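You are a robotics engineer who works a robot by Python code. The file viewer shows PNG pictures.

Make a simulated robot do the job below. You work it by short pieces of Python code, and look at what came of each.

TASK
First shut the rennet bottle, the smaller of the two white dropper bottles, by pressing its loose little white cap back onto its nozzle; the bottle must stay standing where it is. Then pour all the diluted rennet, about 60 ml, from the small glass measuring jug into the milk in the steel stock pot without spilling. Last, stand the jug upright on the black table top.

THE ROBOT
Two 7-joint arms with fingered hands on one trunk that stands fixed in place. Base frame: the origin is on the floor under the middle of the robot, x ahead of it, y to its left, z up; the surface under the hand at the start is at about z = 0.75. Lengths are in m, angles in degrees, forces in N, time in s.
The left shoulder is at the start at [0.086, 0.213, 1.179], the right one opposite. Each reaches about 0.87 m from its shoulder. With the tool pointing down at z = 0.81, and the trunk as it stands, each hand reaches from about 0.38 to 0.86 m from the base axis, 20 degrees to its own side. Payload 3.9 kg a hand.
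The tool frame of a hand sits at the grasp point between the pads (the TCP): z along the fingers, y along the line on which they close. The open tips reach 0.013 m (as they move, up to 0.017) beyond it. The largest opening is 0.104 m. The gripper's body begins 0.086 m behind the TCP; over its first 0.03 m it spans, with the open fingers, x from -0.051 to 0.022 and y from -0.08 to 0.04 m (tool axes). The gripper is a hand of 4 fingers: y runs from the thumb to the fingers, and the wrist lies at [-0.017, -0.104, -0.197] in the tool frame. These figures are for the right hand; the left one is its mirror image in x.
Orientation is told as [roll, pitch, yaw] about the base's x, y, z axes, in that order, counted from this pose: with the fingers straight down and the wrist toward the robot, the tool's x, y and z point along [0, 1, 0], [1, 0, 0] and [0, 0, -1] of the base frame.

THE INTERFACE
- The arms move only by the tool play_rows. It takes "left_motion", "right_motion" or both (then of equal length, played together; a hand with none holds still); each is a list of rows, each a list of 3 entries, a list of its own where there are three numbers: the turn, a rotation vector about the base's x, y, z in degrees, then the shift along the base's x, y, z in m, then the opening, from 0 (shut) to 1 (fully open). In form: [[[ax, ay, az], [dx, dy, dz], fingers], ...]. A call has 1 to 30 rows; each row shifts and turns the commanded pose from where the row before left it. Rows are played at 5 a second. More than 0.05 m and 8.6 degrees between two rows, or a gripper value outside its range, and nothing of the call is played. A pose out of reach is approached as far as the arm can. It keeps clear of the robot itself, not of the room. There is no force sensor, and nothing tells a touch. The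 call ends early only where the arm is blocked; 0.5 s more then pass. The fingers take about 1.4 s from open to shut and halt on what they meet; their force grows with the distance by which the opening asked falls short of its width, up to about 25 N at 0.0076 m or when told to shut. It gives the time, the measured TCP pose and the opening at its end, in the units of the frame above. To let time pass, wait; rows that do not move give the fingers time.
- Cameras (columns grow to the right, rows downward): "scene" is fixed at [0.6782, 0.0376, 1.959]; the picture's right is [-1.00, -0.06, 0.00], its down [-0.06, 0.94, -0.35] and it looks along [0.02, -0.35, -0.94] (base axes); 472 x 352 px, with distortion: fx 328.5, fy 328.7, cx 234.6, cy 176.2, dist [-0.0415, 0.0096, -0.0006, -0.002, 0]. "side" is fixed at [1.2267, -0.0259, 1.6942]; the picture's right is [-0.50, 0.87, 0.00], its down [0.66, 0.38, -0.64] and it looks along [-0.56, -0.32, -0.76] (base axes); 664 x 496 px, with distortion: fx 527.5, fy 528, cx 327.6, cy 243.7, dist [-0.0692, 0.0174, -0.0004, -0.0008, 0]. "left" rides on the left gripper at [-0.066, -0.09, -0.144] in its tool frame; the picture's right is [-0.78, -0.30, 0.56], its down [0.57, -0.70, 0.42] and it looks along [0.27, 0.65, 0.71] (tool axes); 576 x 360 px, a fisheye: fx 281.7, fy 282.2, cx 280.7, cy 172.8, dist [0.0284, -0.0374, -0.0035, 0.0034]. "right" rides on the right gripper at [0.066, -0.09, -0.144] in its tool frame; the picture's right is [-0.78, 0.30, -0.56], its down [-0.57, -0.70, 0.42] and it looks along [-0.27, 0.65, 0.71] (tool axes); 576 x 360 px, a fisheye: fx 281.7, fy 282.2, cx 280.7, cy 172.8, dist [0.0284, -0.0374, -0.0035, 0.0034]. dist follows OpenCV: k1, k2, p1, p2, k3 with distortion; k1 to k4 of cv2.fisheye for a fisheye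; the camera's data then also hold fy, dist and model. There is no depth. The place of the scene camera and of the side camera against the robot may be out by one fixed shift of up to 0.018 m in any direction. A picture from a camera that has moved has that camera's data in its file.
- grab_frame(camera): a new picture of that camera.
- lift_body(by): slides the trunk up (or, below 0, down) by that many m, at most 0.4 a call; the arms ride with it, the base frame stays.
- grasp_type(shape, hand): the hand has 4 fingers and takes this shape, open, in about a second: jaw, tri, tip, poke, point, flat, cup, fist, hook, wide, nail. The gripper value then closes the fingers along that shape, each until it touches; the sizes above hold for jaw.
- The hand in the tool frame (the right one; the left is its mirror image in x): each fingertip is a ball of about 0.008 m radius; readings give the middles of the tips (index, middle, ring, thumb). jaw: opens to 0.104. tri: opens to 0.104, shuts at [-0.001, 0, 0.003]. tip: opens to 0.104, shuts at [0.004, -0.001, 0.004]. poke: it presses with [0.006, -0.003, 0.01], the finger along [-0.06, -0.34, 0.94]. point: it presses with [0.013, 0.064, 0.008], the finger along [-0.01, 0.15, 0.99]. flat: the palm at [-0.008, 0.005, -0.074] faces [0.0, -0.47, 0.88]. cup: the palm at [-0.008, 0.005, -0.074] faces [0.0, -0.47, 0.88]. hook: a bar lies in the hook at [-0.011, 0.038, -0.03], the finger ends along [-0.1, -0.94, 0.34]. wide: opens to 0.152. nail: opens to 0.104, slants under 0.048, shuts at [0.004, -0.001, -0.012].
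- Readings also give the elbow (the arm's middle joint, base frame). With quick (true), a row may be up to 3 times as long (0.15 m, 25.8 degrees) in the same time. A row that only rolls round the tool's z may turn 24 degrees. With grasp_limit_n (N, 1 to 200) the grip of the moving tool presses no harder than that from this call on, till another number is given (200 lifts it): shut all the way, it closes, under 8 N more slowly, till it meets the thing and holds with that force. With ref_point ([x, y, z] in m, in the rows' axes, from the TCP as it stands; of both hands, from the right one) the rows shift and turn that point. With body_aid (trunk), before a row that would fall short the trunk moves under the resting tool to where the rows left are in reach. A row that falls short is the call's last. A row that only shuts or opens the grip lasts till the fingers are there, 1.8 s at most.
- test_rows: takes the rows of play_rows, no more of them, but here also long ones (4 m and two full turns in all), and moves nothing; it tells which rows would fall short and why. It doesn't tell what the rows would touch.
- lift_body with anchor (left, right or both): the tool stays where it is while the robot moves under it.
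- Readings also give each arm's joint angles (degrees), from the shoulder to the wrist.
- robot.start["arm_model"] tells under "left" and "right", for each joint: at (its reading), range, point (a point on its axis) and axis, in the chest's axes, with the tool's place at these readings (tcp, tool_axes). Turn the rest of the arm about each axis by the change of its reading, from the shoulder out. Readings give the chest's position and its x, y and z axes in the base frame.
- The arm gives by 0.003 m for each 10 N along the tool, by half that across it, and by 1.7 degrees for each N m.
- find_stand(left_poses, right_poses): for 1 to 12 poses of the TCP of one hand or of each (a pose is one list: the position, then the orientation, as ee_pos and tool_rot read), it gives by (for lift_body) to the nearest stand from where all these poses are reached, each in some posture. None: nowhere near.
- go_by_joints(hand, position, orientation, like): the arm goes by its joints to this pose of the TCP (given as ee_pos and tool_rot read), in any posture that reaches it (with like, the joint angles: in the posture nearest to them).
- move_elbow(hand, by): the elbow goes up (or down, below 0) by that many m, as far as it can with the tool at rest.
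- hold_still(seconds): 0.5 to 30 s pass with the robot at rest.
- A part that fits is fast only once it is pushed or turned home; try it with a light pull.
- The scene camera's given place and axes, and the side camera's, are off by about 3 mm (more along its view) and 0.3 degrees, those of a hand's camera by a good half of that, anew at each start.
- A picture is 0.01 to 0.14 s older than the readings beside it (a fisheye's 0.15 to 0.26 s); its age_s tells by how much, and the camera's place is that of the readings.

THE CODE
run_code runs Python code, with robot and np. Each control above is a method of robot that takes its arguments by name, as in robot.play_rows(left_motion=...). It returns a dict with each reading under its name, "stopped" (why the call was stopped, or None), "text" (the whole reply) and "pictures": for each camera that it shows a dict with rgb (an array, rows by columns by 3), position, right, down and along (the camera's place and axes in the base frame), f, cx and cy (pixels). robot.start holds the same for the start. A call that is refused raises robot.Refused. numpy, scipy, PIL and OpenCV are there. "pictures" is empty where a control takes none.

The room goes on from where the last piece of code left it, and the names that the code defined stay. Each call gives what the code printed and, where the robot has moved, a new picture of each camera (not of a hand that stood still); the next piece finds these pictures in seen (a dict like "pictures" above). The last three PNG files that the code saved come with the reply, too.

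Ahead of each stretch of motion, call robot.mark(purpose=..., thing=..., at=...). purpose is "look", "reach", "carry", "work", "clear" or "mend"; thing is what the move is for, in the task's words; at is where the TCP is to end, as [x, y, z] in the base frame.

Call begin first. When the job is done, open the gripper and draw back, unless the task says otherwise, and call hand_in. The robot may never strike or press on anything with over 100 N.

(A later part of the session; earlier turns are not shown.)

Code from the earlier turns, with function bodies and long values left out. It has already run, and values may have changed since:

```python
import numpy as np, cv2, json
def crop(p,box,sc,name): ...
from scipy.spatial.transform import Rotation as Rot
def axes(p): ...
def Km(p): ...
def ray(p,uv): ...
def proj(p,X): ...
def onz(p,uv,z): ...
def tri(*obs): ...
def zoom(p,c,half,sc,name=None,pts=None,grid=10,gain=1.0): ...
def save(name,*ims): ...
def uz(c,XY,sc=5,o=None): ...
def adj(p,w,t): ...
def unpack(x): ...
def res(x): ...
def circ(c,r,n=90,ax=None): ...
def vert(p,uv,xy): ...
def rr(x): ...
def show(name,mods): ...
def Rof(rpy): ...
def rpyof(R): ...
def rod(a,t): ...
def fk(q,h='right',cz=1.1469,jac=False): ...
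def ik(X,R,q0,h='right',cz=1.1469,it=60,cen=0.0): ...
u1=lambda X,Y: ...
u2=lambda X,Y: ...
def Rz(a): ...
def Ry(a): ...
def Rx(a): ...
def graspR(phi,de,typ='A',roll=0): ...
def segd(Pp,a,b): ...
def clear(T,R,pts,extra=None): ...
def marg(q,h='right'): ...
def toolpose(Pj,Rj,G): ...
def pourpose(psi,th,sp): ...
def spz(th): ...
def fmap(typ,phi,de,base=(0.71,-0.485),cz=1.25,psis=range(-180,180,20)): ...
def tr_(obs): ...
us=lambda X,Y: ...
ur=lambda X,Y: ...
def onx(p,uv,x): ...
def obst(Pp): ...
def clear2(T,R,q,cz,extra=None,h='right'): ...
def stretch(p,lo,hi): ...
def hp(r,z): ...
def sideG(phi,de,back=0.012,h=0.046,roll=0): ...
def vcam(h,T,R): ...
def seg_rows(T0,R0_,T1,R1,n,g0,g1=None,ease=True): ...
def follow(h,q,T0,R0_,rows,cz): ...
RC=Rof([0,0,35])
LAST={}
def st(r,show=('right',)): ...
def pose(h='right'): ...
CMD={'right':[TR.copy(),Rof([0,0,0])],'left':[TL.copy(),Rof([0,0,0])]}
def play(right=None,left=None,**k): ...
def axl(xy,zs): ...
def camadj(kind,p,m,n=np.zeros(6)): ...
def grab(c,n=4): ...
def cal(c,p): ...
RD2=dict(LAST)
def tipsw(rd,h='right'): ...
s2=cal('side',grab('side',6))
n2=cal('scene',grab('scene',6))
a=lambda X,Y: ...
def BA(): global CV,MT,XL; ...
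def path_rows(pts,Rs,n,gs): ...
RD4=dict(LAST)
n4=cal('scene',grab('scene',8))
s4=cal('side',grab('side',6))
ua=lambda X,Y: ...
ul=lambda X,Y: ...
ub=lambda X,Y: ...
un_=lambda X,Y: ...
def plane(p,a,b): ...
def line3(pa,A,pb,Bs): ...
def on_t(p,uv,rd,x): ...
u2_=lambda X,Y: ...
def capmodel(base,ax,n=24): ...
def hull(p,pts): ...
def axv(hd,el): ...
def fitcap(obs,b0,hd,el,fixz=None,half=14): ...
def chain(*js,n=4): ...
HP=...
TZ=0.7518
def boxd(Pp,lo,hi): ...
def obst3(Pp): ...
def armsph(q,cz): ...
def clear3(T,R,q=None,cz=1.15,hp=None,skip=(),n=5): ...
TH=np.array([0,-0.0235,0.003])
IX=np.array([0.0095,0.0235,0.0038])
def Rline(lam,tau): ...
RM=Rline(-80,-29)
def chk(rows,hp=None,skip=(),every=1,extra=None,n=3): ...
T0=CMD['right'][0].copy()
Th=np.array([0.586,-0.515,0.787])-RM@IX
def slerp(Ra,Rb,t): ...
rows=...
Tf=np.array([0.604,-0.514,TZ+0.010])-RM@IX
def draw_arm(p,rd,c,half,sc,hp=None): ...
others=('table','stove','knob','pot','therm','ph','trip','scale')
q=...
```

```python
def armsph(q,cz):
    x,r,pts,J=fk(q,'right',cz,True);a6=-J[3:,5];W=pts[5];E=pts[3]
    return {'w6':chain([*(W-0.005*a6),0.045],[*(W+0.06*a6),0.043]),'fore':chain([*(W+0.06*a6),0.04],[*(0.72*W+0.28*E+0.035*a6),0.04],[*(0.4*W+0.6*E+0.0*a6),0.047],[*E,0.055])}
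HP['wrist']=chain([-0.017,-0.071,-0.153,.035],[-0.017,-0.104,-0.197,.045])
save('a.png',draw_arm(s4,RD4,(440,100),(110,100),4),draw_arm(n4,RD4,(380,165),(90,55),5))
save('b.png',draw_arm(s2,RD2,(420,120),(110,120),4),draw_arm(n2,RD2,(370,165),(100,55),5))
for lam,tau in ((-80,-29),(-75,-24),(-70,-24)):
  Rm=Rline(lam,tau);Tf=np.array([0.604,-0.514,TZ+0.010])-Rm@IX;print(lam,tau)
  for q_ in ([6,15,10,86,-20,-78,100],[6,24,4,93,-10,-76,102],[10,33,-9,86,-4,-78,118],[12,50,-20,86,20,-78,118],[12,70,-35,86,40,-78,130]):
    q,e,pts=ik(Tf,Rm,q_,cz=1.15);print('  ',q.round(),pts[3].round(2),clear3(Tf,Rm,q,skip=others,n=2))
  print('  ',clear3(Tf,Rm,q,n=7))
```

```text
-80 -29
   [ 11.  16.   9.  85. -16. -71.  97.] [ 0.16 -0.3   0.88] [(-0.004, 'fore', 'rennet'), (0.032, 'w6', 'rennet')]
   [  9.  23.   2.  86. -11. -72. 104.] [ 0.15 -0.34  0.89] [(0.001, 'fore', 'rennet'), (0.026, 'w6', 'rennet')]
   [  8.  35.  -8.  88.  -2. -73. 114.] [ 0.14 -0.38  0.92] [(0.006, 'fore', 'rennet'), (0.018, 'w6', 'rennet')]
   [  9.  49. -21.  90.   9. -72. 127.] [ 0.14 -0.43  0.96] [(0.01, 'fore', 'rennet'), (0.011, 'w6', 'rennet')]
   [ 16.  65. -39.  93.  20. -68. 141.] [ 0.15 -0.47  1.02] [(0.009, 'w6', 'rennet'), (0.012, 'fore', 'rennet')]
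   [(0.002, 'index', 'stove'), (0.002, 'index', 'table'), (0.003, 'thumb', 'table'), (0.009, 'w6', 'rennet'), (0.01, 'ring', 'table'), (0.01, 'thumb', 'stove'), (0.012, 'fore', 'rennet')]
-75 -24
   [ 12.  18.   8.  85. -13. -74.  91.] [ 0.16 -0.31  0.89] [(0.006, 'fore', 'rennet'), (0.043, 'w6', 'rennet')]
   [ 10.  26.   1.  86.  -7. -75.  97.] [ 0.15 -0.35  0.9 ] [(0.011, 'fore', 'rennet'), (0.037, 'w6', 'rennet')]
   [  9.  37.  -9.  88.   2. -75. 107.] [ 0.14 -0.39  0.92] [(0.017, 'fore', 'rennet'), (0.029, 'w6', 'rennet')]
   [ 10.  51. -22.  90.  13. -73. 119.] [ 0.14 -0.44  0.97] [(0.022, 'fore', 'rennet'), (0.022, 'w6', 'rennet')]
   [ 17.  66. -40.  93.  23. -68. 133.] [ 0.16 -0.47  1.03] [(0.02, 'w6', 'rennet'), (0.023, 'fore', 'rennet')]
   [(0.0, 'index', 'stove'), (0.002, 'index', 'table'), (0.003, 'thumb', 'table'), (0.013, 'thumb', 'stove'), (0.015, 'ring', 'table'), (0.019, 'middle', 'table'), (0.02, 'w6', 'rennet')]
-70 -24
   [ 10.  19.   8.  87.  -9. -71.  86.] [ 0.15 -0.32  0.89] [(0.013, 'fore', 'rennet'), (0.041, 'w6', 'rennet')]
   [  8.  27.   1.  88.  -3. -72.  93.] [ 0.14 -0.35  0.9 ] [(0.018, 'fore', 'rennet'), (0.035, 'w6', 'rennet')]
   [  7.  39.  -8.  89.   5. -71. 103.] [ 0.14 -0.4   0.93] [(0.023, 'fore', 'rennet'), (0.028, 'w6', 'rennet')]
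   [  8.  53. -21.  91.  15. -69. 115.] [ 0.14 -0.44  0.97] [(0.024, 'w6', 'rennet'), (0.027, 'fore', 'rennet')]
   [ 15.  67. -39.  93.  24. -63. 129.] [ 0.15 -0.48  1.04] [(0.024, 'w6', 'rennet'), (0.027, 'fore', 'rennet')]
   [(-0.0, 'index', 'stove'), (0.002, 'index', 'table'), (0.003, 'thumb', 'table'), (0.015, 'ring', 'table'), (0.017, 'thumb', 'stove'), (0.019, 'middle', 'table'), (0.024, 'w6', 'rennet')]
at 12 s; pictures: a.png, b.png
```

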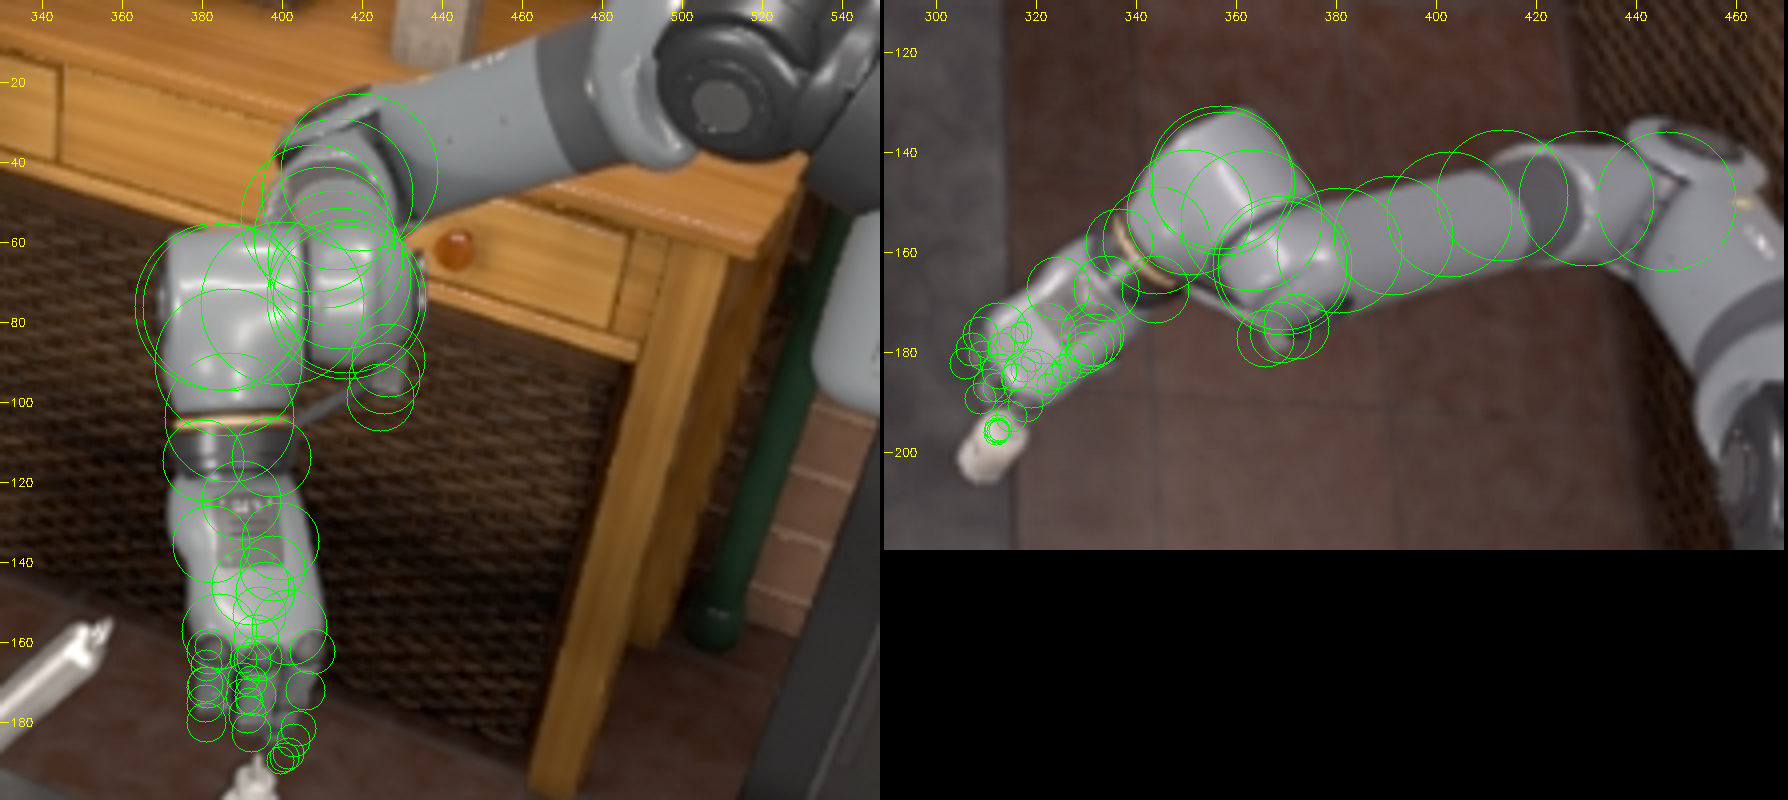

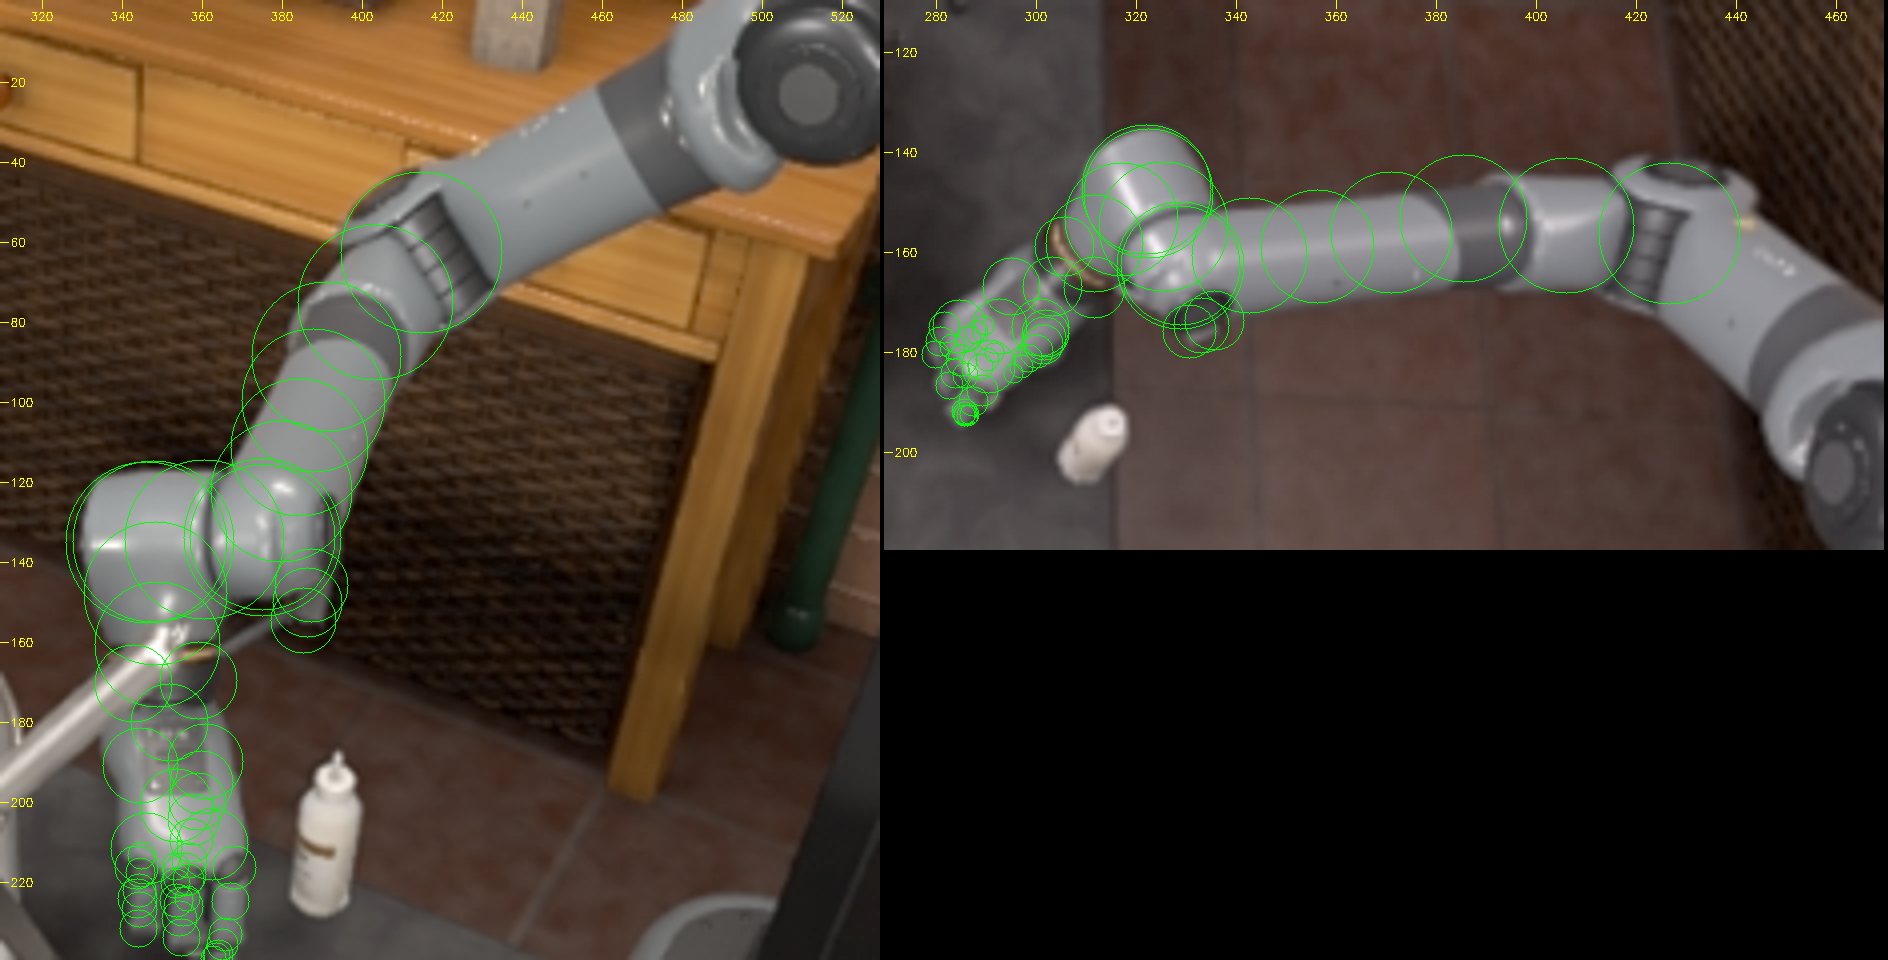

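```python
def Rline2(lam,tau,lean):
    n=np.array([np.cos(np.radians(lam+90)),np.sin(np.radians(lam+90)),0]); return Rot.from_rotvec(lean*n,degrees=True).as_matrix()@Rline(lam,tau)
for lam,tau,lean in ((-80,-29,10),(-80,-29,16),(-85,-27,16),(-88,-25,20),(-75,-29,12)):
  Rm=Rline2(lam,tau,lean);print(lam,tau,lean,(Rm@(TH-IX)).round(3))
  for X in ([0.604,-0.514,TZ+0.010],[0.592,-0.488,TZ+0.010]):
    Tf=np.array(X)-Rm@IX
    for q_ in ([6,24,4,93,-10,-76,102],[12,50,-20,86,20,-78,118]):
        q,e,pts=ik(Tf,Rm,q_,cz=1.15);print('  ',q.round(),clear3(Tf,Rm,q,skip=others,n=1),clear3(Tf,Rm,q,skip=['rennet',('index','table')],n=4))
```

```text
-80 -29 10 [-0.009  0.046  0.009]
   [ 12.  24.   7.  86.   0. -77.  98.] [(0.033, 'fore', 'rennet')] [(0.002, 'index', 'stove'), (0.007, 'thumb', 'stove'), (0.011, 'ring', 'table'), (0.011, 'thumb', 'table')]
   [  9.  49. -16.  90.  21. -72. 121.] [(0.047, 'fore', 'rennet')] [(0.002, 'index', 'stove'), (0.007, 'thumb', 'stove'), (0.011, 'ring', 'table'), (0.011, 'thumb', 'table')]
   [  9.  21.   6.  91.  -2. -79. 100.] [(0.02, 'fore', 'rennet')] [(0.011, 'ring', 'table'), (0.011, 'thumb', 'table'), (0.013, 'index', 'stove'), (0.015, 'middle', 'table')]
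   [  7.  49. -16.  95.  19. -75. 124.] [(0.027, 'w6', 'rennet')] [(0.011, 'ring', 'table'), (0.011, 'thumb', 'table'), (0.013, 'index', 'stove'), (0.015, 'middle', 'table')]
-80 -29 16 [-0.008  0.045  0.014]
   [ 14.  24.  10.  85.   7. -80.  96.] [(0.051, 'fore', 'rennet')] [(0.002, 'index', 'stove'), (0.007, 'thumb', 'stove'), (0.008, 'cam', 'pot'), (0.009, 'index', 'knob')]
   [ 10.  50. -12.  89.  28. -73. 117.] [(0.069, 'fore', 'rennet')] [(0.002, 'index', 'stove'), (0.007, 'thumb', 'stove'), (0.008, 'cam', 'pot'), (0.009, 'index', 'knob')]
   [ 11.  22.   9.  91.   4. -82.  98.] [(0.037, 'fore', 'rennet')] [(0.011, 'ring', 'table'), (0.013, 'index', 'stove'), (0.014, 'middle', 'table'), (0.016, 'thumb', 'table')]
   [  7.  49. -13.  95.  26. -75. 120.] [(0.049, 'w6', 'rennet')] [(0.011, 'ring', 'table'), (0.013, 'index', 'stove'), (0.014, 'middle', 'table'), (0.016, 'thumb', 'table')]
-85 -27 16 [-0.004  0.046  0.014]
   [ 16.  23.  10.  83.   3. -83. 100.] [(0.046, 'fore', 'rennet')] [(-0.003, 'cam', 'pot'), (0.002, 'index', 'stove'), (0.003, 'thumb', 'stove'), (0.012, 'index', 'knob')]
   [ 12.  48. -13.  87.  27. -77. 121.] [(0.066, 'fore', 'rennet')] [(-0.003, 'cam', 'pot'), (0.002, 'index', 'stove'), (0.003, 'thumb', 'stove'), (0.012, 'index', 'knob')]
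   [ 13.  21.   8.  89.   1. -85. 101.] [(0.033, 'fore', 'rennet')] [(0.012, 'ring', 'table'), (0.013, 'index', 'stove'), (0.015, 'cam', 'pot'), (0.015, 'middle', 'table')]
   [ 10.  47. -14.  93.  25. -80. 124.] [(0.05, 'fore', 'rennet')] [(0.012, 'ring', 'table'), (0.013, 'index', 'stove'), (0.015, 'cam', 'pot'), (0.015, 'middle', 'table')]
-88 -25 20 [-0.002  0.045  0.017]
   [ 19.  24.  11.  80.   6. -86. 100.] [(0.054, 'fore', 'rennet')] [(-0.014, 'cam', 'pot'), (0.0, 'thumb', 'stove'), (0.003, 'index', 'stove'), (0.008, 'index', 'knob')]
   [ 15.  48. -12.  85.  31. -80. 120.] [(0.081, 'fore', 'rennet')] [(-0.014, 'cam', 'pot'), (0.0, 'thumb', 'stove'), (0.003, 'index', 'stove'), (0.008, 'index', 'knob')]
   [ 16.  21.  10.  86.   4. -89. 102.] [(0.043, 'fore', 'rennet')] [(0.002, 'cam', 'pot'), (0.012, 'thumb', 'stove'), (0.014, 'index', 'stove'), (0.014, 'ring', 'table')]
   [ 12.  47. -12.  91.  29. -83. 123.] [(0.064, 'fore', 'rennet')] [(0.002, 'cam', 'pot'), (0.012, 'thumb', 'stove'), (0.014, 'index', 'stove'), (0.014, 'ring', 'table')]
-75 -29 12 [-0.012  0.045  0.011]
   [ 11.  26.   8.  87.   6. -76.  93.] [(0.047, 'fore', 'rennet')] [(0.001, 'index', 'stove'), (0.011, 'index', 'knob'), (0.011, 'ring', 'table'), (0.011, 'thumb', 'stove')]
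   [  8.  51. -14.  90.  26. -69. 115.] [(0.059, 'w6', 'rennet')] [(0.001, 'index', 'stove'), (0.011, 'index', 'knob'), (0.011, 'ring', 'table'), (0.011, 'thumb', 'stove')]
   [  8.  23.   7.  92.   4. -78.  94.] [(0.033, 'fore', 'rennet')] [(0.011, 'ring', 'table'), (0.013, 'index', 'stove'), (0.013, 'thumb', 'table'), (0.015, 'middle', 'table')]
   [  6.  50. -14.  96.  24. -72. 118.] [(0.037, 'w6', 'rennet')] [(0.011, 'ring', 'table'), (0.013, 'index', 'stove'), (0.013, 'thumb', 'table'), (0.015, 'middle', 'table')]
at 12 s; pictures: none, as the robot has not moved
```

```python
RM=Rline2(-78,-30,12)
T0=CMD['right'][0].copy();Th=np.array([0.590,-0.515,0.784])-RM@IX;print(Th,rpyof(RM))
rows=path_rows([T0,[0.455,-0.37,0.915],[0.51,-0.46,0.90],[0.562,-0.49,0.84],Th],[RC,slerp(RC,RM,0.15),slerp(RC,RM,0.6),slerp(RC,RM,0.95),RM],23,[0,0.1,0.3,0.38,0.38])
o=follow('right',LAST['right_joint angles'],*CMD['right'],rows,1.151);cl=[clear3(T,R,q,1.151,n=1)[0] for T,R,q,e,p in o];print(cl[::3],min(cl))
assert min(cl)[0]>0.01
robot.mark(purpose='mend',thing='little white cap',at=Th.tolist())
r=play(rows)
def look(n=4):
    global cr,cl_,RD
    cr=cal('right',grab('right',n));cl_=cal('left',grab('left',n));RD=dict(LAST)
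look()
def here(**k): return clear3(*pose(),np.array(LAST['right_joint angles']),LAST['chest position'][2],**k)
print(here())
b=np.array([0.593,-0.4965,0.7597]);M=capmodel(b,axv(52,-6));tips=tipsw(LAST)
edge=np.array([[0.6105,y,0.773] for y in np.arange(-0.54,-0.44,0.01)]);edge2=edge+[0,0,0.064]
c=proj(cr,b);save('a.png',zoom(cr,c,60,8,pts=[hull(cr,M),proj(cr,tips[[0,3]]),proj(cr,edge),proj(cr,edge2)],gain=1.6),zoom(cl_,(486,130),28,14,pts=[hull(cl_,M),proj(cl_,tips[[0,3]]),proj(cl_,edge)],gain=1.6))
```

```text
[ 0.5791622  -0.49259296  0.7901161 ] [ 27.35916827  17.48636707 -88.33888183]
[(0.02, 'index', 'rennet'), (0.046, 'thumb', 'rennet'), (0.07, 'thumb', 'rennet'), (0.087, 'index', 'pot'), (0.068, 'index', 'pot'), (0.056, 'index', 'pot'), (0.034, 'index', 'stove'), (0.017, 'index', 'stove')] (0.012, 'index', 'stove')
stopped: None clock 16.9 chest [0.0011, -0.0006, 1.1468]
right [0.5786, -0.4913, 0.7889] [27.3, 17.5, -88.2] w 0.0407 q [7.8, 29.9, 5.9, 93.8, 9.4, -80.1, 99.4] elbow [0.1408, -0.368, 0.9035]
  tips [[0.0085, 0.0259, 0.0043], [-0.0113, -0.003, -0.0447], [-0.0298, -0.0073, -0.0533], [0.0003, -0.0285, 0.0027]]
[(0.013, 'index', 'stove'), (0.019, 'index', 'knob'), (0.023, 'index', 'table'), (0.023, 'thumb', 'stove'), (0.031, 'cam', 'pot')]
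at 17 s; pictures: scene, right, side, a.png
```

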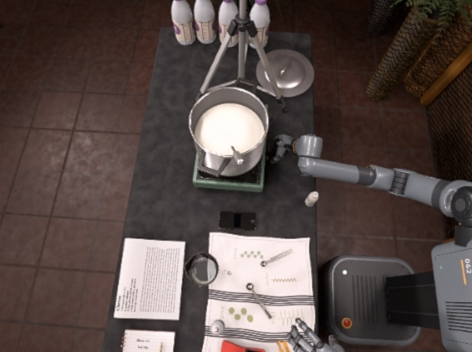

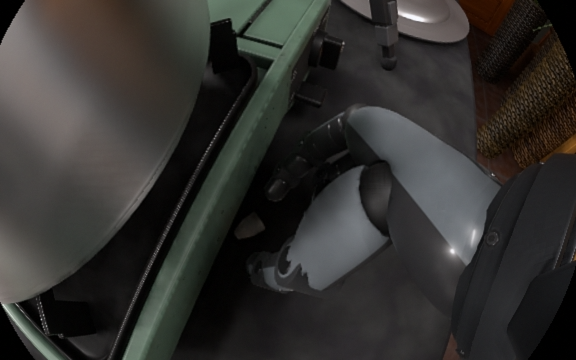

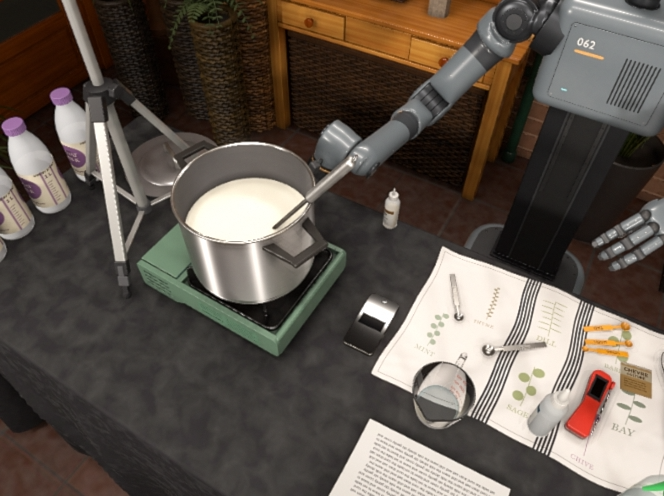

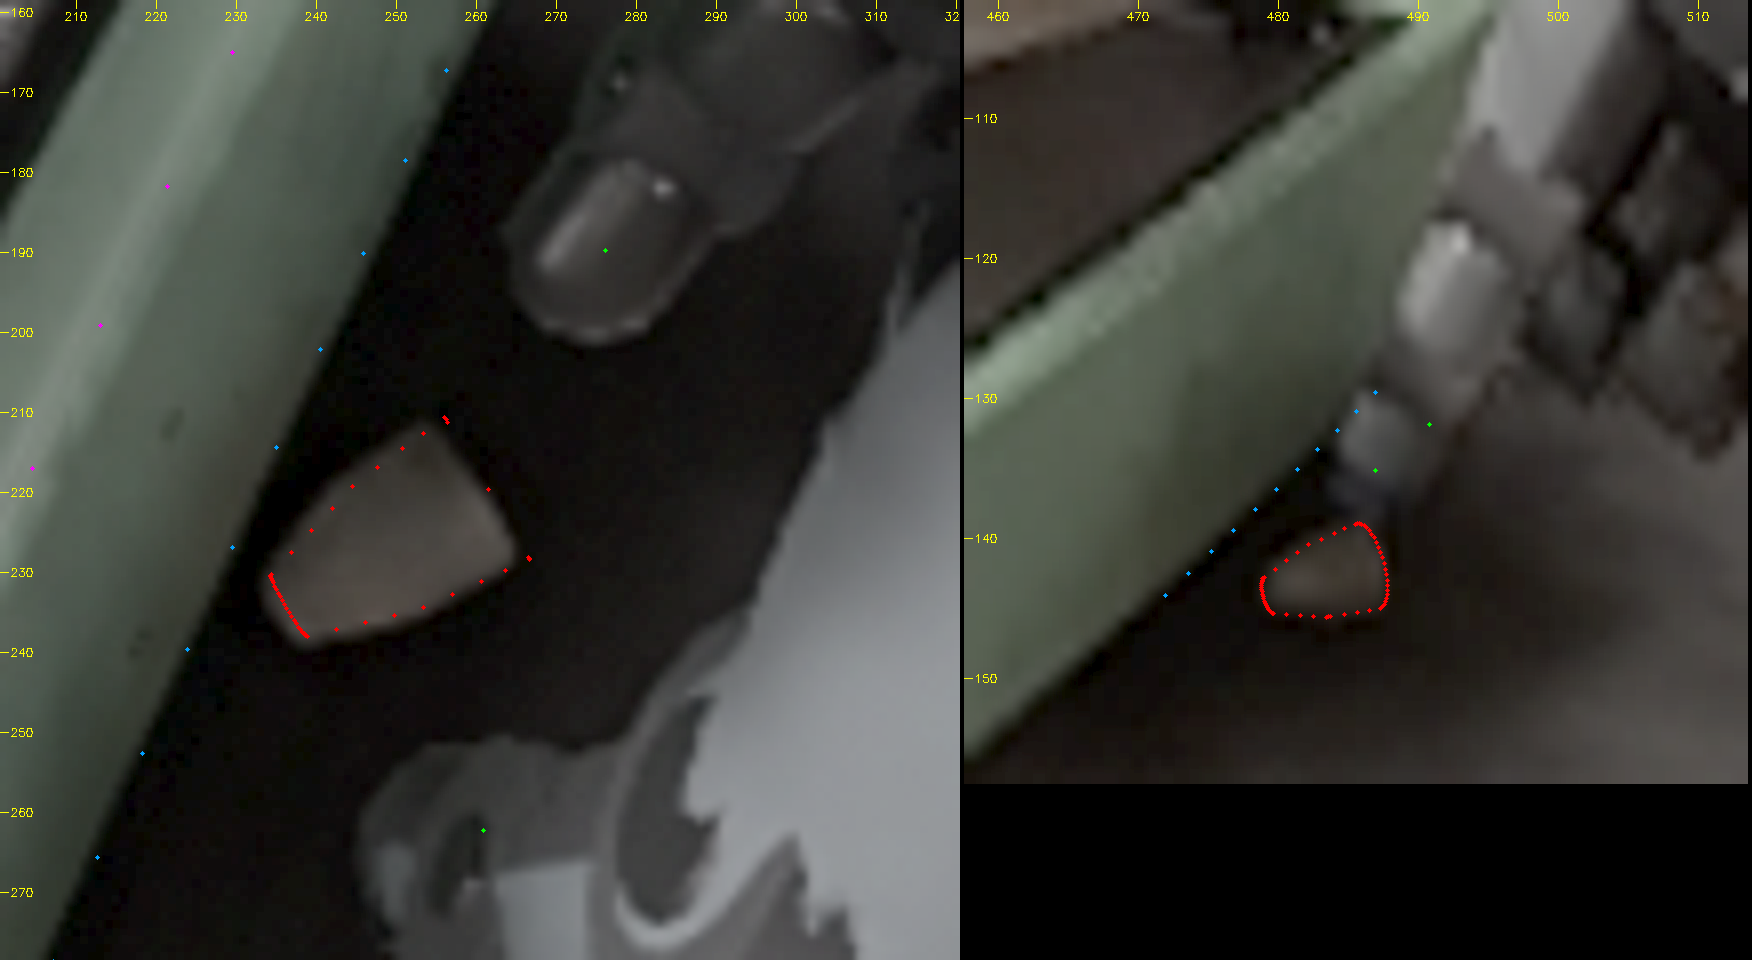

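```python
PROF=np.array([[0,0.0077],[0.005,0.0075],[0.011,0.0069],[0.0165,0.0055],[0.0215,0.0036]])
T,R=pose();ix=T+R@np.array([0.009,0.0262,0.004]);print('index now',ix, 'cmd-meas',CMD['right'][0]-T)
way=np.array([ix,[0.596,-0.517,0.773],[0.601,-0.516,0.7645],[0.603,-0.511,0.7622],[0.6025,-0.507,0.762],[0.6005,-0.5035,0.762],[0.598,-0.500,0.762],[0.5955,-0.4965,0.762],[0.593,-0.493,0.762]])
rows=[[[0,0,0],d.tolist(),0.38] for d in np.diff(way,axis=0)]
robot.mark(purpose='mend',thing='little white cap',at=(T+way[-1]-ix).tolist())
r=play(rows);look();print(here());tips=tipsw(LAST);print(tips[[0,3]])
c=proj(cr,b);save('a.png',zoom(cr,c,60,8,pts=[hull(cr,M),proj(cr,tips[[0,3]]),proj(cr,edge),proj(cr,edge2)],gain=1.8),zoom(cl_,(486,135),24,16,pts=[hull(cl_,M),proj(cl_,tips[[0,3]]),proj(cl_,edge)],gain=1.8))
```

```text
index now [ 0.58921759 -0.51613855  0.78156835] cmd-meas [ 0.0005622  -0.00129296  0.0012161 ]
stopped: None clock 19.0 chest [0.0009, -0.0006, 1.1466]
right [0.5816, -0.4691, 0.7699] [27.4, 17.5, -88.2] w 0.0407 q [7.4, 28.1, 2.9, 93.1, 6.9, -78.5, 102.2] elbow [0.1388, -0.3605, 0.8999]
  tips [[0.0085, 0.0259, 0.0043], [-0.0113, -0.003, -0.0447], [-0.0298, -0.0073, -0.0533], [0.0003, -0.0285, 0.0027]]
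[(0.004, 'index', 'table'), (0.012, 'index', 'stove'), (0.012, 'ring', 'table'), (0.015, 'thumb', 'table'), (0.016, 'middle', 'table')]
[[ 0.59189736 -0.49351816  0.76220146]
 [ 0.58223303 -0.44120611  0.77631563]]
at 19 s; pictures: scene, right, side, a.png
```

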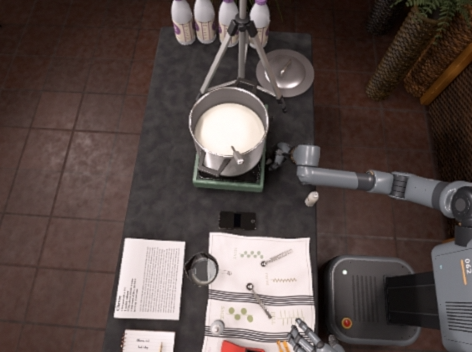

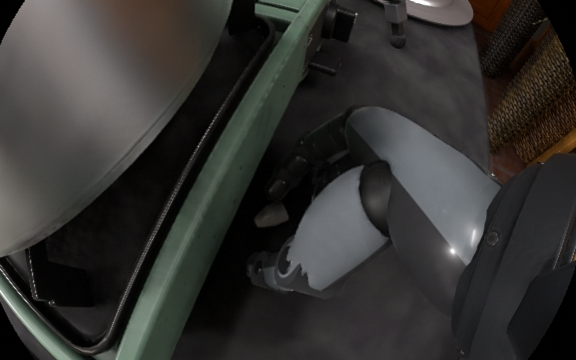

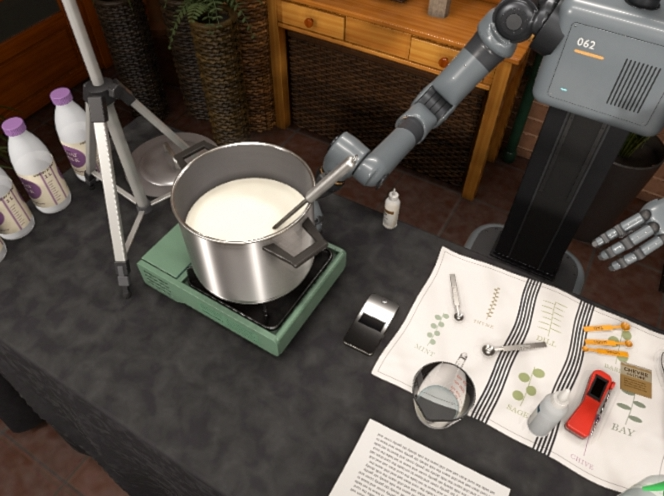

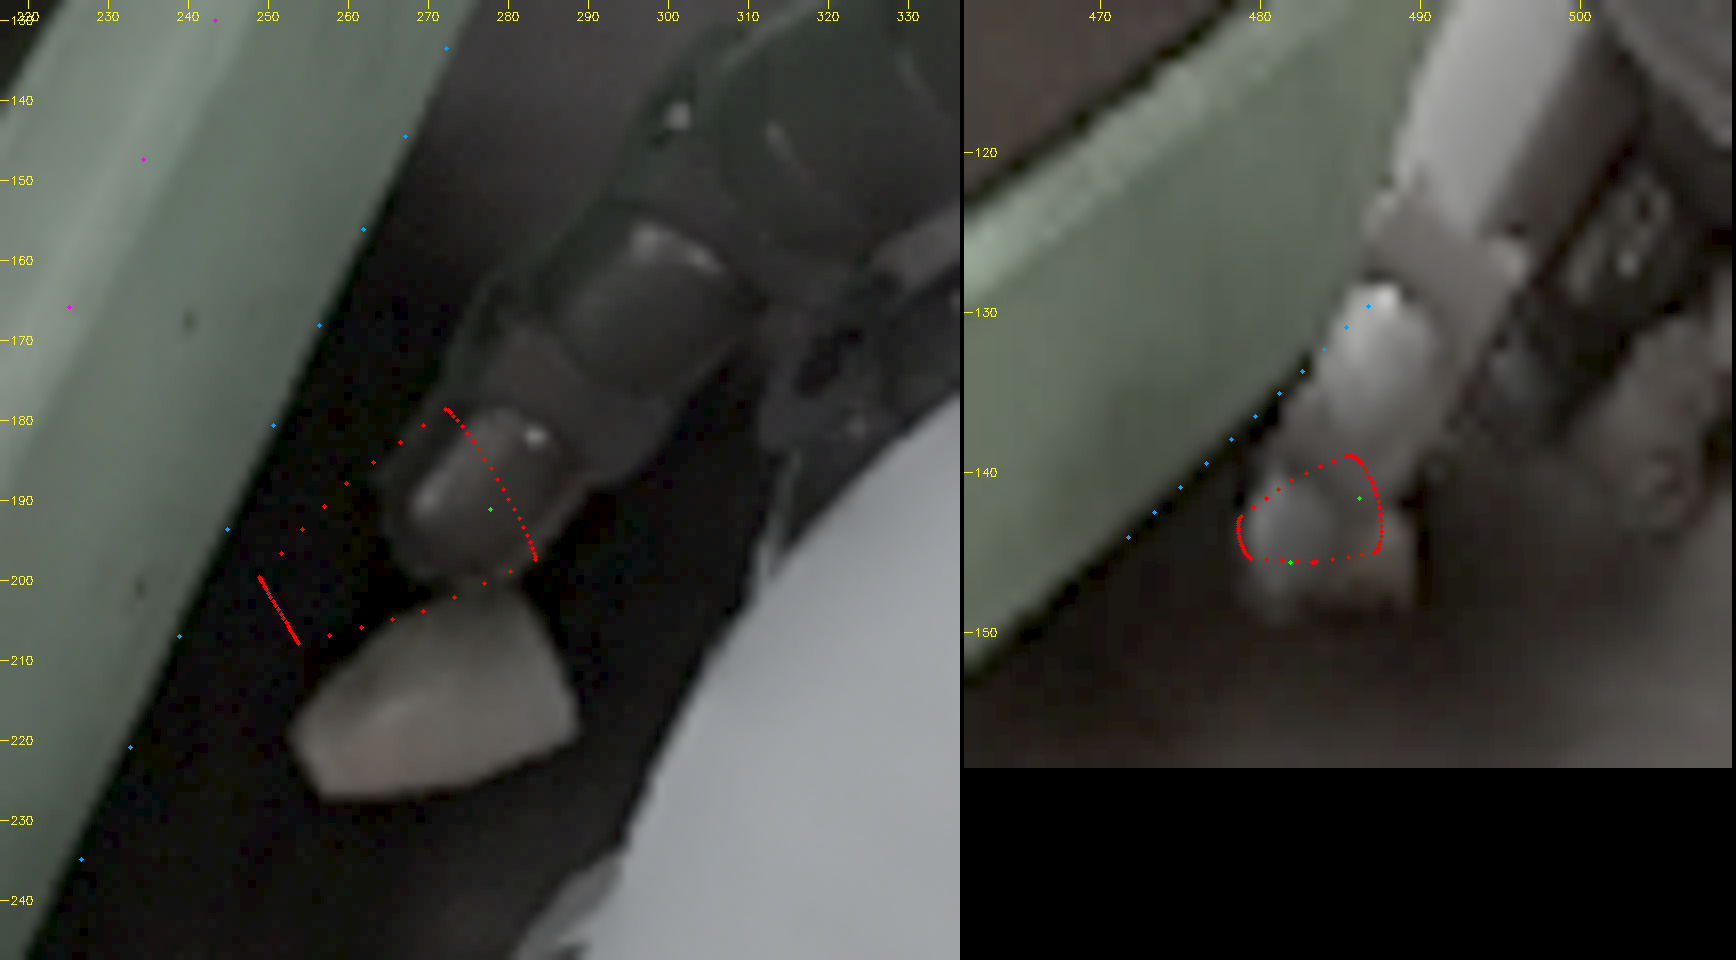

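```python
def ixcorr(p,uv):
    # shift the camera sideways so the read index tip lands on its seen centre
    X=tipsw(RD)[0];o,d=ray(p,uv);v=X-o;return adj(p,np.zeros(3),v-(v@d)*d)
cc=ixcorr(cr,(275.2,190.8))
b,hd,f=fitcap([cc],np.array([0.582,-0.483,0.7595]),44,-5,fixz=0.7595,half=26);print(b,hd,f,cc['position']-cr['position'])
a_=axv(hd,0);n_=axv(hd-90,0);ix=tipsw(RD)[0];print('index s,n',(ix-b)@a_,(ix-b)@n_)
IXn=np.array([0.0085,0.0259,0.0043])
def ballrows(way,Rs,gs,ref):
    T=CMD['right'][0].copy();R=CMD['right'][1].copy();err=T-pose()[0];rows=[]
    for X,Rn,g in zip(way,Rs,gs):
        Tn=np.array(X)-Rn@ref+err;rows.append([Rot.from_matrix(Rn@R.T).as_rotvec(degrees=True).tolist(),(Tn-T).tolist(),g]);T,R=Tn,Rn
    return rows
R2=Rline2(-60,-22,8)
p1=b+0.008*a_+0.0165*n_;p1[2]=0.762
way=[(ix+p1)/2+0.001*n_,p1]+[p1+axv(142,0)*s for s in np.linspace(0,0.034,9)[1:]]
Rs=[RM,RM]+[slerp(RM,R2,t) for t in np.linspace(0,1,9)[1:]]
rows=ballrows(way,Rs,[0.38]*10,IXn);print(np.array(way).round(4))
chk(rows,skip=[('index','table')],every=1,n=4)
```

```text
[ 0.58156727 -0.48345233  0.7595    ] 45.62466317815763 -0.9101516804583522 [-1.78551599e-03 -4.32345016e-04 -4.32475013e-05]
index s,n 2.9615186984398183e-05 0.01442327734773699
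[[ 0.5961 -0.4921  0.7621]
 [ 0.599  -0.4893  0.762 ]
 [ 0.5956 -0.4867  0.762 ]
 [ 0.5923 -0.484   0.762 ]
 [ 0.5889 -0.4814  0.762 ]
 [ 0.5856 -0.4788  0.762 ]
 [ 0.5822 -0.4762  0.762 ]
 [ 0.5789 -0.4736  0.762 ]
 [ 0.5755 -0.471   0.762 ]
 [ 0.5722 -0.4683  0.762 ]]
0 [ 0.587 -0.468  0.77 ] [  9  27   3  92   6 -79 102] 0.0 [(0.007, 'index', 'stove'), (0.012, 'ring', 'table'), (0.015, 'thumb', 'stove'), (0.015, 'thumb', 'table')]
1 [ 0.59  -0.465  0.77 ] [  9  27   3  91   5 -79 102] 0.0 [(0.004, 'index', 'stove'), (0.012, 'ring', 'table'), (0.012, 'thumb', 'stove'), (0.015, 'thumb', 'table')]
2 [ 0.586 -0.463  0.77 ] [  8  27   3  92   6 -79  99] 0.0 [(0.007, 'index', 'stove'), (0.013, 'ring', 'table'), (0.015, 'thumb', 'table'), (0.017, 'middle', 'table')]
3 [ 0.582 -0.461  0.77 ] [  8  27   3  93   6 -79  97] 0.0 [(0.01, 'index', 'stove'), (0.014, 'ring', 'table'), (0.014, 'thumb', 'table'), (0.018, 'middle', 'table')]
4 [ 0.577 -0.458  0.77 ] [  7  27   3  94   7 -79  94] 0.0 [(0.013, 'index', 'stove'), (0.014, 'thumb', 'table'), (0.015, 'ring', 'table'), (0.018, 'middle', 'table')]
5 [ 0.573 -0.456  0.77 ] [  6  28   3  95   7 -79  92] 0.0 [(0.013, 'thumb', 'table'), (0.016, 'index', 'stove'), (0.016, 'ring', 'table'), (0.019, 'middle', 'table')]
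6 [ 0.569 -0.454  0.769] [  5  28   2  96   8 -79  90] 0.0 [(0.013, 'thumb', 'table'), (0.017, 'ring', 'table'), (0.019, 'index', 'stove'), (0.02, 'middle', 'table')]
7 [ 0.565 -0.452  0.769] [  5  29   2  97   9 -79  88] 0.0 [(0.012, 'thumb', 'table'), (0.018, 'ring', 'table'), (0.02, 'middle', 'table'), (0.022, 'index', 'stove')]
8 [ 0.56  -0.45   0.769] [  4  30   2  98  10 -79  86] 0.0 [(0.012, 'thumb', 'table'), (0.019, 'ring', 'table'), (0.021, 'middle', 'table'), (0.025, 'index', 'stove')]
9 [ 0.556 -0.448  0.769] [  3  31   1  99  10 -79  84] 0.0 [(0.012, 'thumb', 'table'), (0.02, 'ring', 'table'), (0.021, 'middle', 'table'), (0.028, 'index', 'stove')]
every row is in reach
right fingertips at the last pose, as now bent (base frame): [[0.573, -0.469, 0.763], [0.533, -0.462, 0.808], [0.512, -0.465, 0.81], [0.547, -0.422, 0.773]]
at 19 s; pictures: scene, side
```

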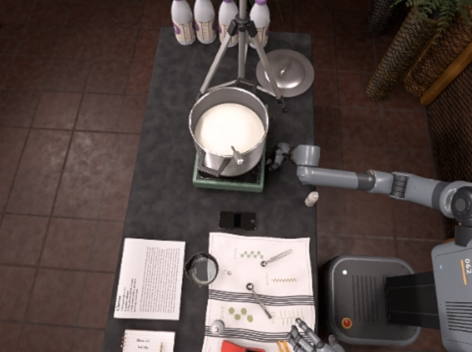

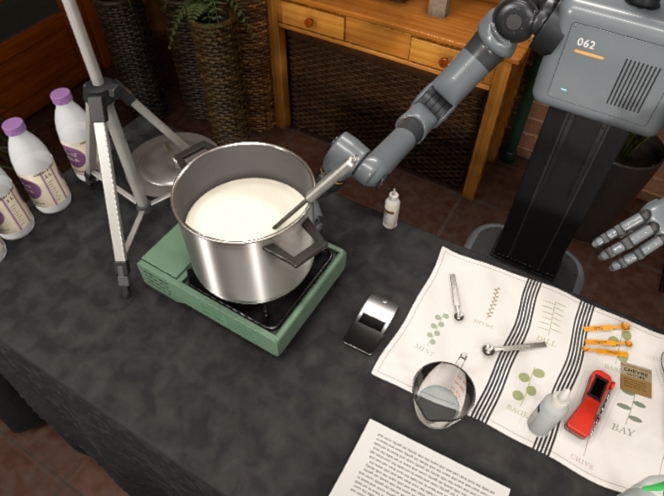

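```python
p1=b+0.010*a_+0.0160*n_;p1[2]=0.762
way=[(ix+p1)/2+0.0012*n_,p1]+[p1+axv(138,0)*s for s in np.linspace(0,0.035,9)[1:]]
rows=ballrows(way,Rs,[0.38]*10,IXn)
o=follow('right',LAST['right_joint angles'],*CMD['right'],rows,1.147);print([clear3(T,R,q,1.147,skip=others,n=1)[0] for T,R,q,e,p in o][::3])
robot.mark(purpose='mend',thing='little white cap',at=o[-1][0].tolist())
r=play(rows);look();print(here(n=8));tips=tipsw(LAST);print(tips[[0,3]])
M=capmodel(b,axv(hd,-5))
save('a.png',zoom(cr,(272,220),50,9,pts=[hull(cr,M),proj(cr,tips[[0,3]])],gain=1.8),zoom(cl_,(486,145),24,16,pts=[hull(cl_,M),proj(cl_,tips[[0,3]]),proj(cl_,edge)],gain=1.8))
```

```text
[(0.032, 'fore', 'rennet'), (0.031, 'fore', 'rennet'), (0.032, 'fore', 'rennet'), (0.034, 'fore', 'rennet')]
stopped: None clock 21.5 chest [0.001, -0.0006, 1.1468]
right [0.5565, -0.4441, 0.7691] [20.2, 12.3, -70.8] w 0.0408 q [2.6, 33.4, -1.2, 100.2, 12.2, -78.6, 87.2] elbow [0.1151, -0.3828, 0.9077]
  tips [[0.0093, 0.0271, 0.004], [-0.0113, -0.003, -0.0447], [-0.0298, -0.0073, -0.0533], [0.0003, -0.0285, 0.0027]]
[(0.004, 'index', 'table'), (0.012, 'thumb', 'table'), (0.019, 'ring', 'table'), (0.021, 'middle', 'table'), (0.027, 'index', 'stove'), (0.034, 'fore', 'rennet'), (0.035, 'w6', 'rennet'), (0.046, 'palm', 'stove')]
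[[ 0.57471656 -0.46567138  0.76279664]
 [ 0.54831851 -0.41691495  0.77279681]]
at 21 s; pictures: scene, right, side, a.png
```

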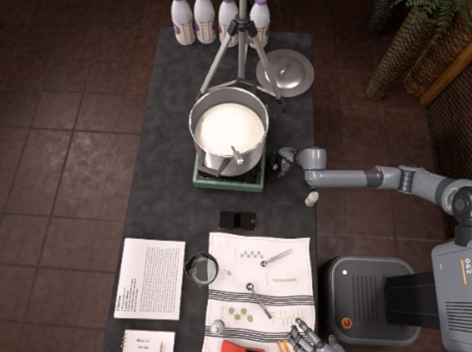

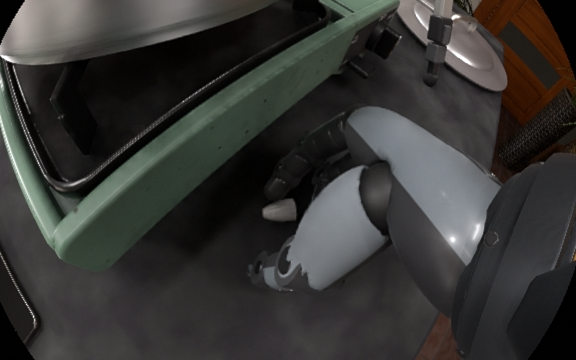

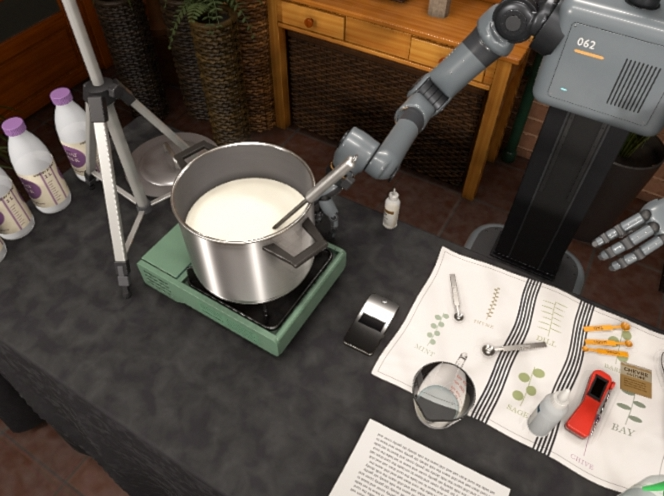

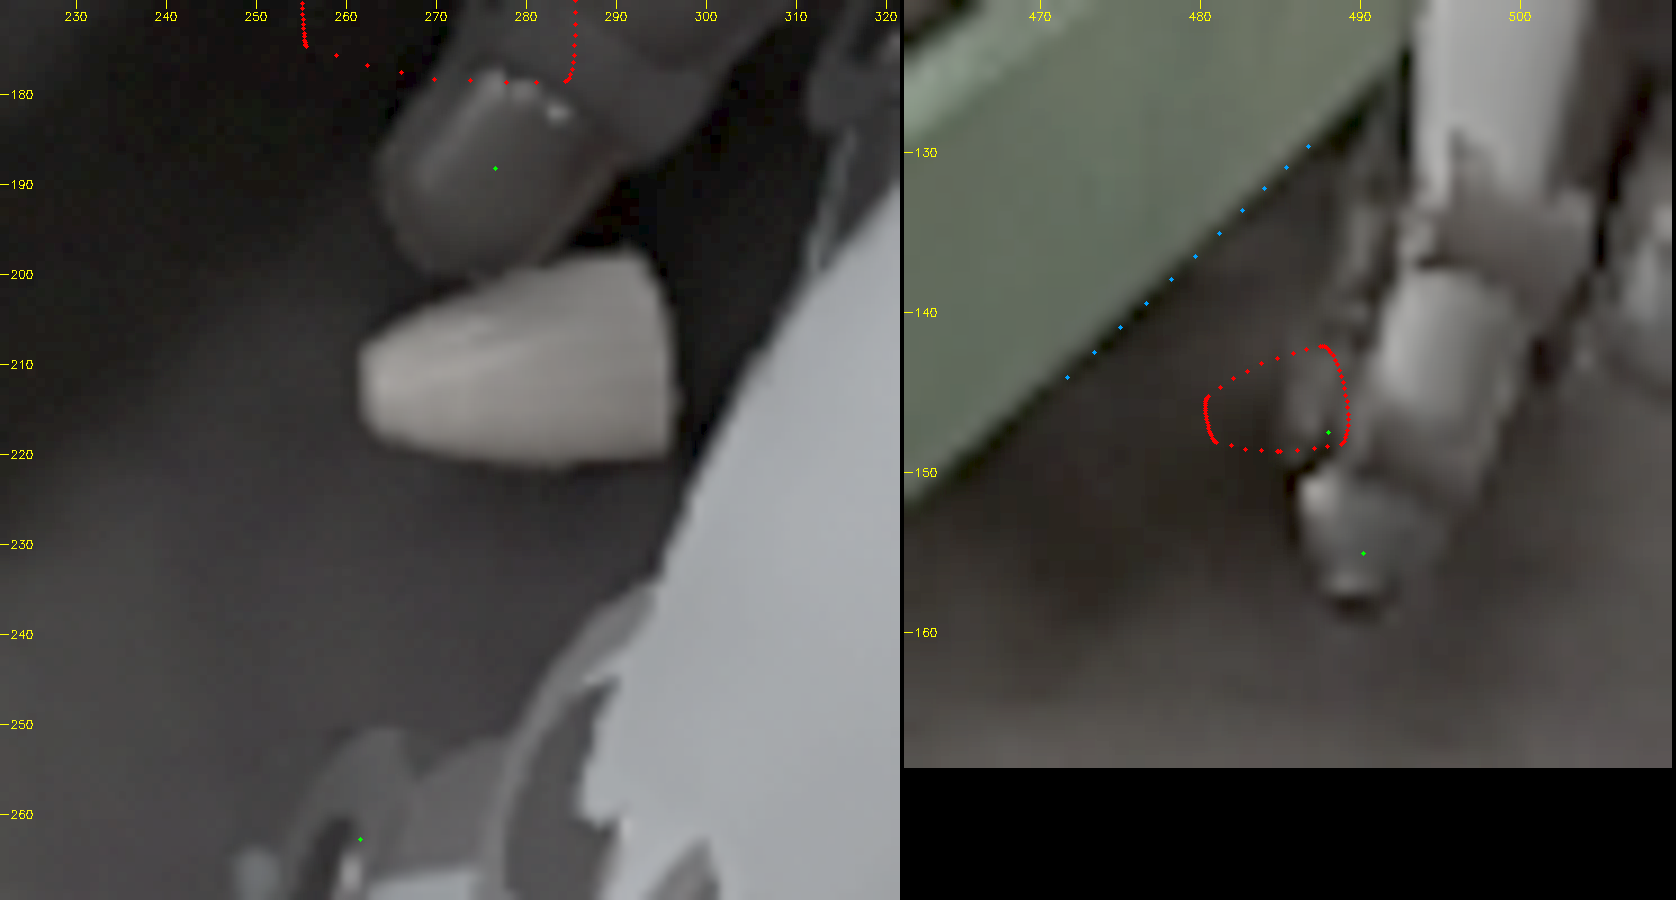

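```python
cc=ixcorr(cr,(275.0,190.3))
b,hd,f=fitcap([cc],np.array([0.555,-0.463,0.7595]),50,-5,fixz=0.7595,half=26);print(b,hd,f,cc['position']-cr['position'])
a_=axv(hd,0);n_=axv(hd-90,0);ix=tipsw(RD)[0];print('index s,n',(ix-b)@a_,(ix-b)@n_)
MID=np.array([0.0042,-0.0015,0.003])
def Rp(lam,tau,lean=0): return Rline2(lam-8.0,tau,lean)   # lam: heading of the thumb->index line when closed on the cap
ctr=b+0.009*a_;ctr[2]=TZ+0.0102
Rg=Rp(hd-90,-14,2)
def ixy(g): return np.interp(g,[0.12,0.30,0.38],[0.0115,0.0229,0.0265])
gs=[0.36,0.30,0.24,0.19,0.15]
way=[ctr-n_*(ixy(g)-ixy(0.12)-0.002*(i>0)-0.001) *(1 if i<4 else 0.3) for i,g in enumerate(gs)]
Rs=[slerp(R2,Rg,t) for t in (0.3,0.6,0.85,1,1)]
rows=ballrows(way,Rs,gs,MID)
for r_ in rows: print(np.round(r_[0],1),np.round(r_[1],4),r_[2])
o=follow('right',LAST['right_joint angles'],*CMD['right'],rows,1.147)
for (T,R,q,e,p),g in zip(o,gs):
    i_=T+R@[0.009,ixy(g),0.004];print(clear3(T,R,q,1.147,skip=['table'],n=2),'index s,n,z',round((i_-b)@a_,4),round((i_-b)@n_,4),round(i_[2]-TZ,4))
save('a.png',zoom(cc,(280,208),26,14,pts=[hull(cc,capmodel(b,axv(hd,-5)))],gain=1.6))
```

```text
[ 0.5567076  -0.46543111  0.7595    ] 50.520796235735475 -0.9645579969540893 [ 0.0001188  -0.0016833   0.00074457]
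index s,n 0.011264606188348885 0.014053079212820839
[-2.9  0.9  4. ] [-0.0081 -0.0096 -0.0058] 0.36
[-2.9  0.9  4. ] [ 0.0039 -0.0032  0.0002] 0.3
[-2.4  0.7  3.3] [ 0.0032 -0.0025  0.0002] 0.24
[-1.4  0.4  2. ] [ 0.0026 -0.0021  0.0001] 0.19
[0. 0. 0.] [ 0.0014 -0.0011  0.    ] 0.15
[(0.03, 'w6', 'rennet'), (0.032, 'fore', 'rennet')] index s,n,z 0.0021 0.014 0.0062
[(0.025, 'index', 'stove'), (0.03, 'w6', 'rennet')] index s,n,z 0.0048 0.0168 0.0075
[(0.02, 'index', 'stove'), (0.029, 'w6', 'rennet')] index s,n,z 0.0075 0.0174 0.0084
[(0.016, 'index', 'stove'), (0.03, 'palm', 'stove')] index s,n,z 0.0092 0.0177 0.009
[(0.014, 'index', 'stove'), (0.029, 'palm', 'stove')] index s,n,z 0.01 0.0171 0.0092
at 21 s; pictures: a.png
```

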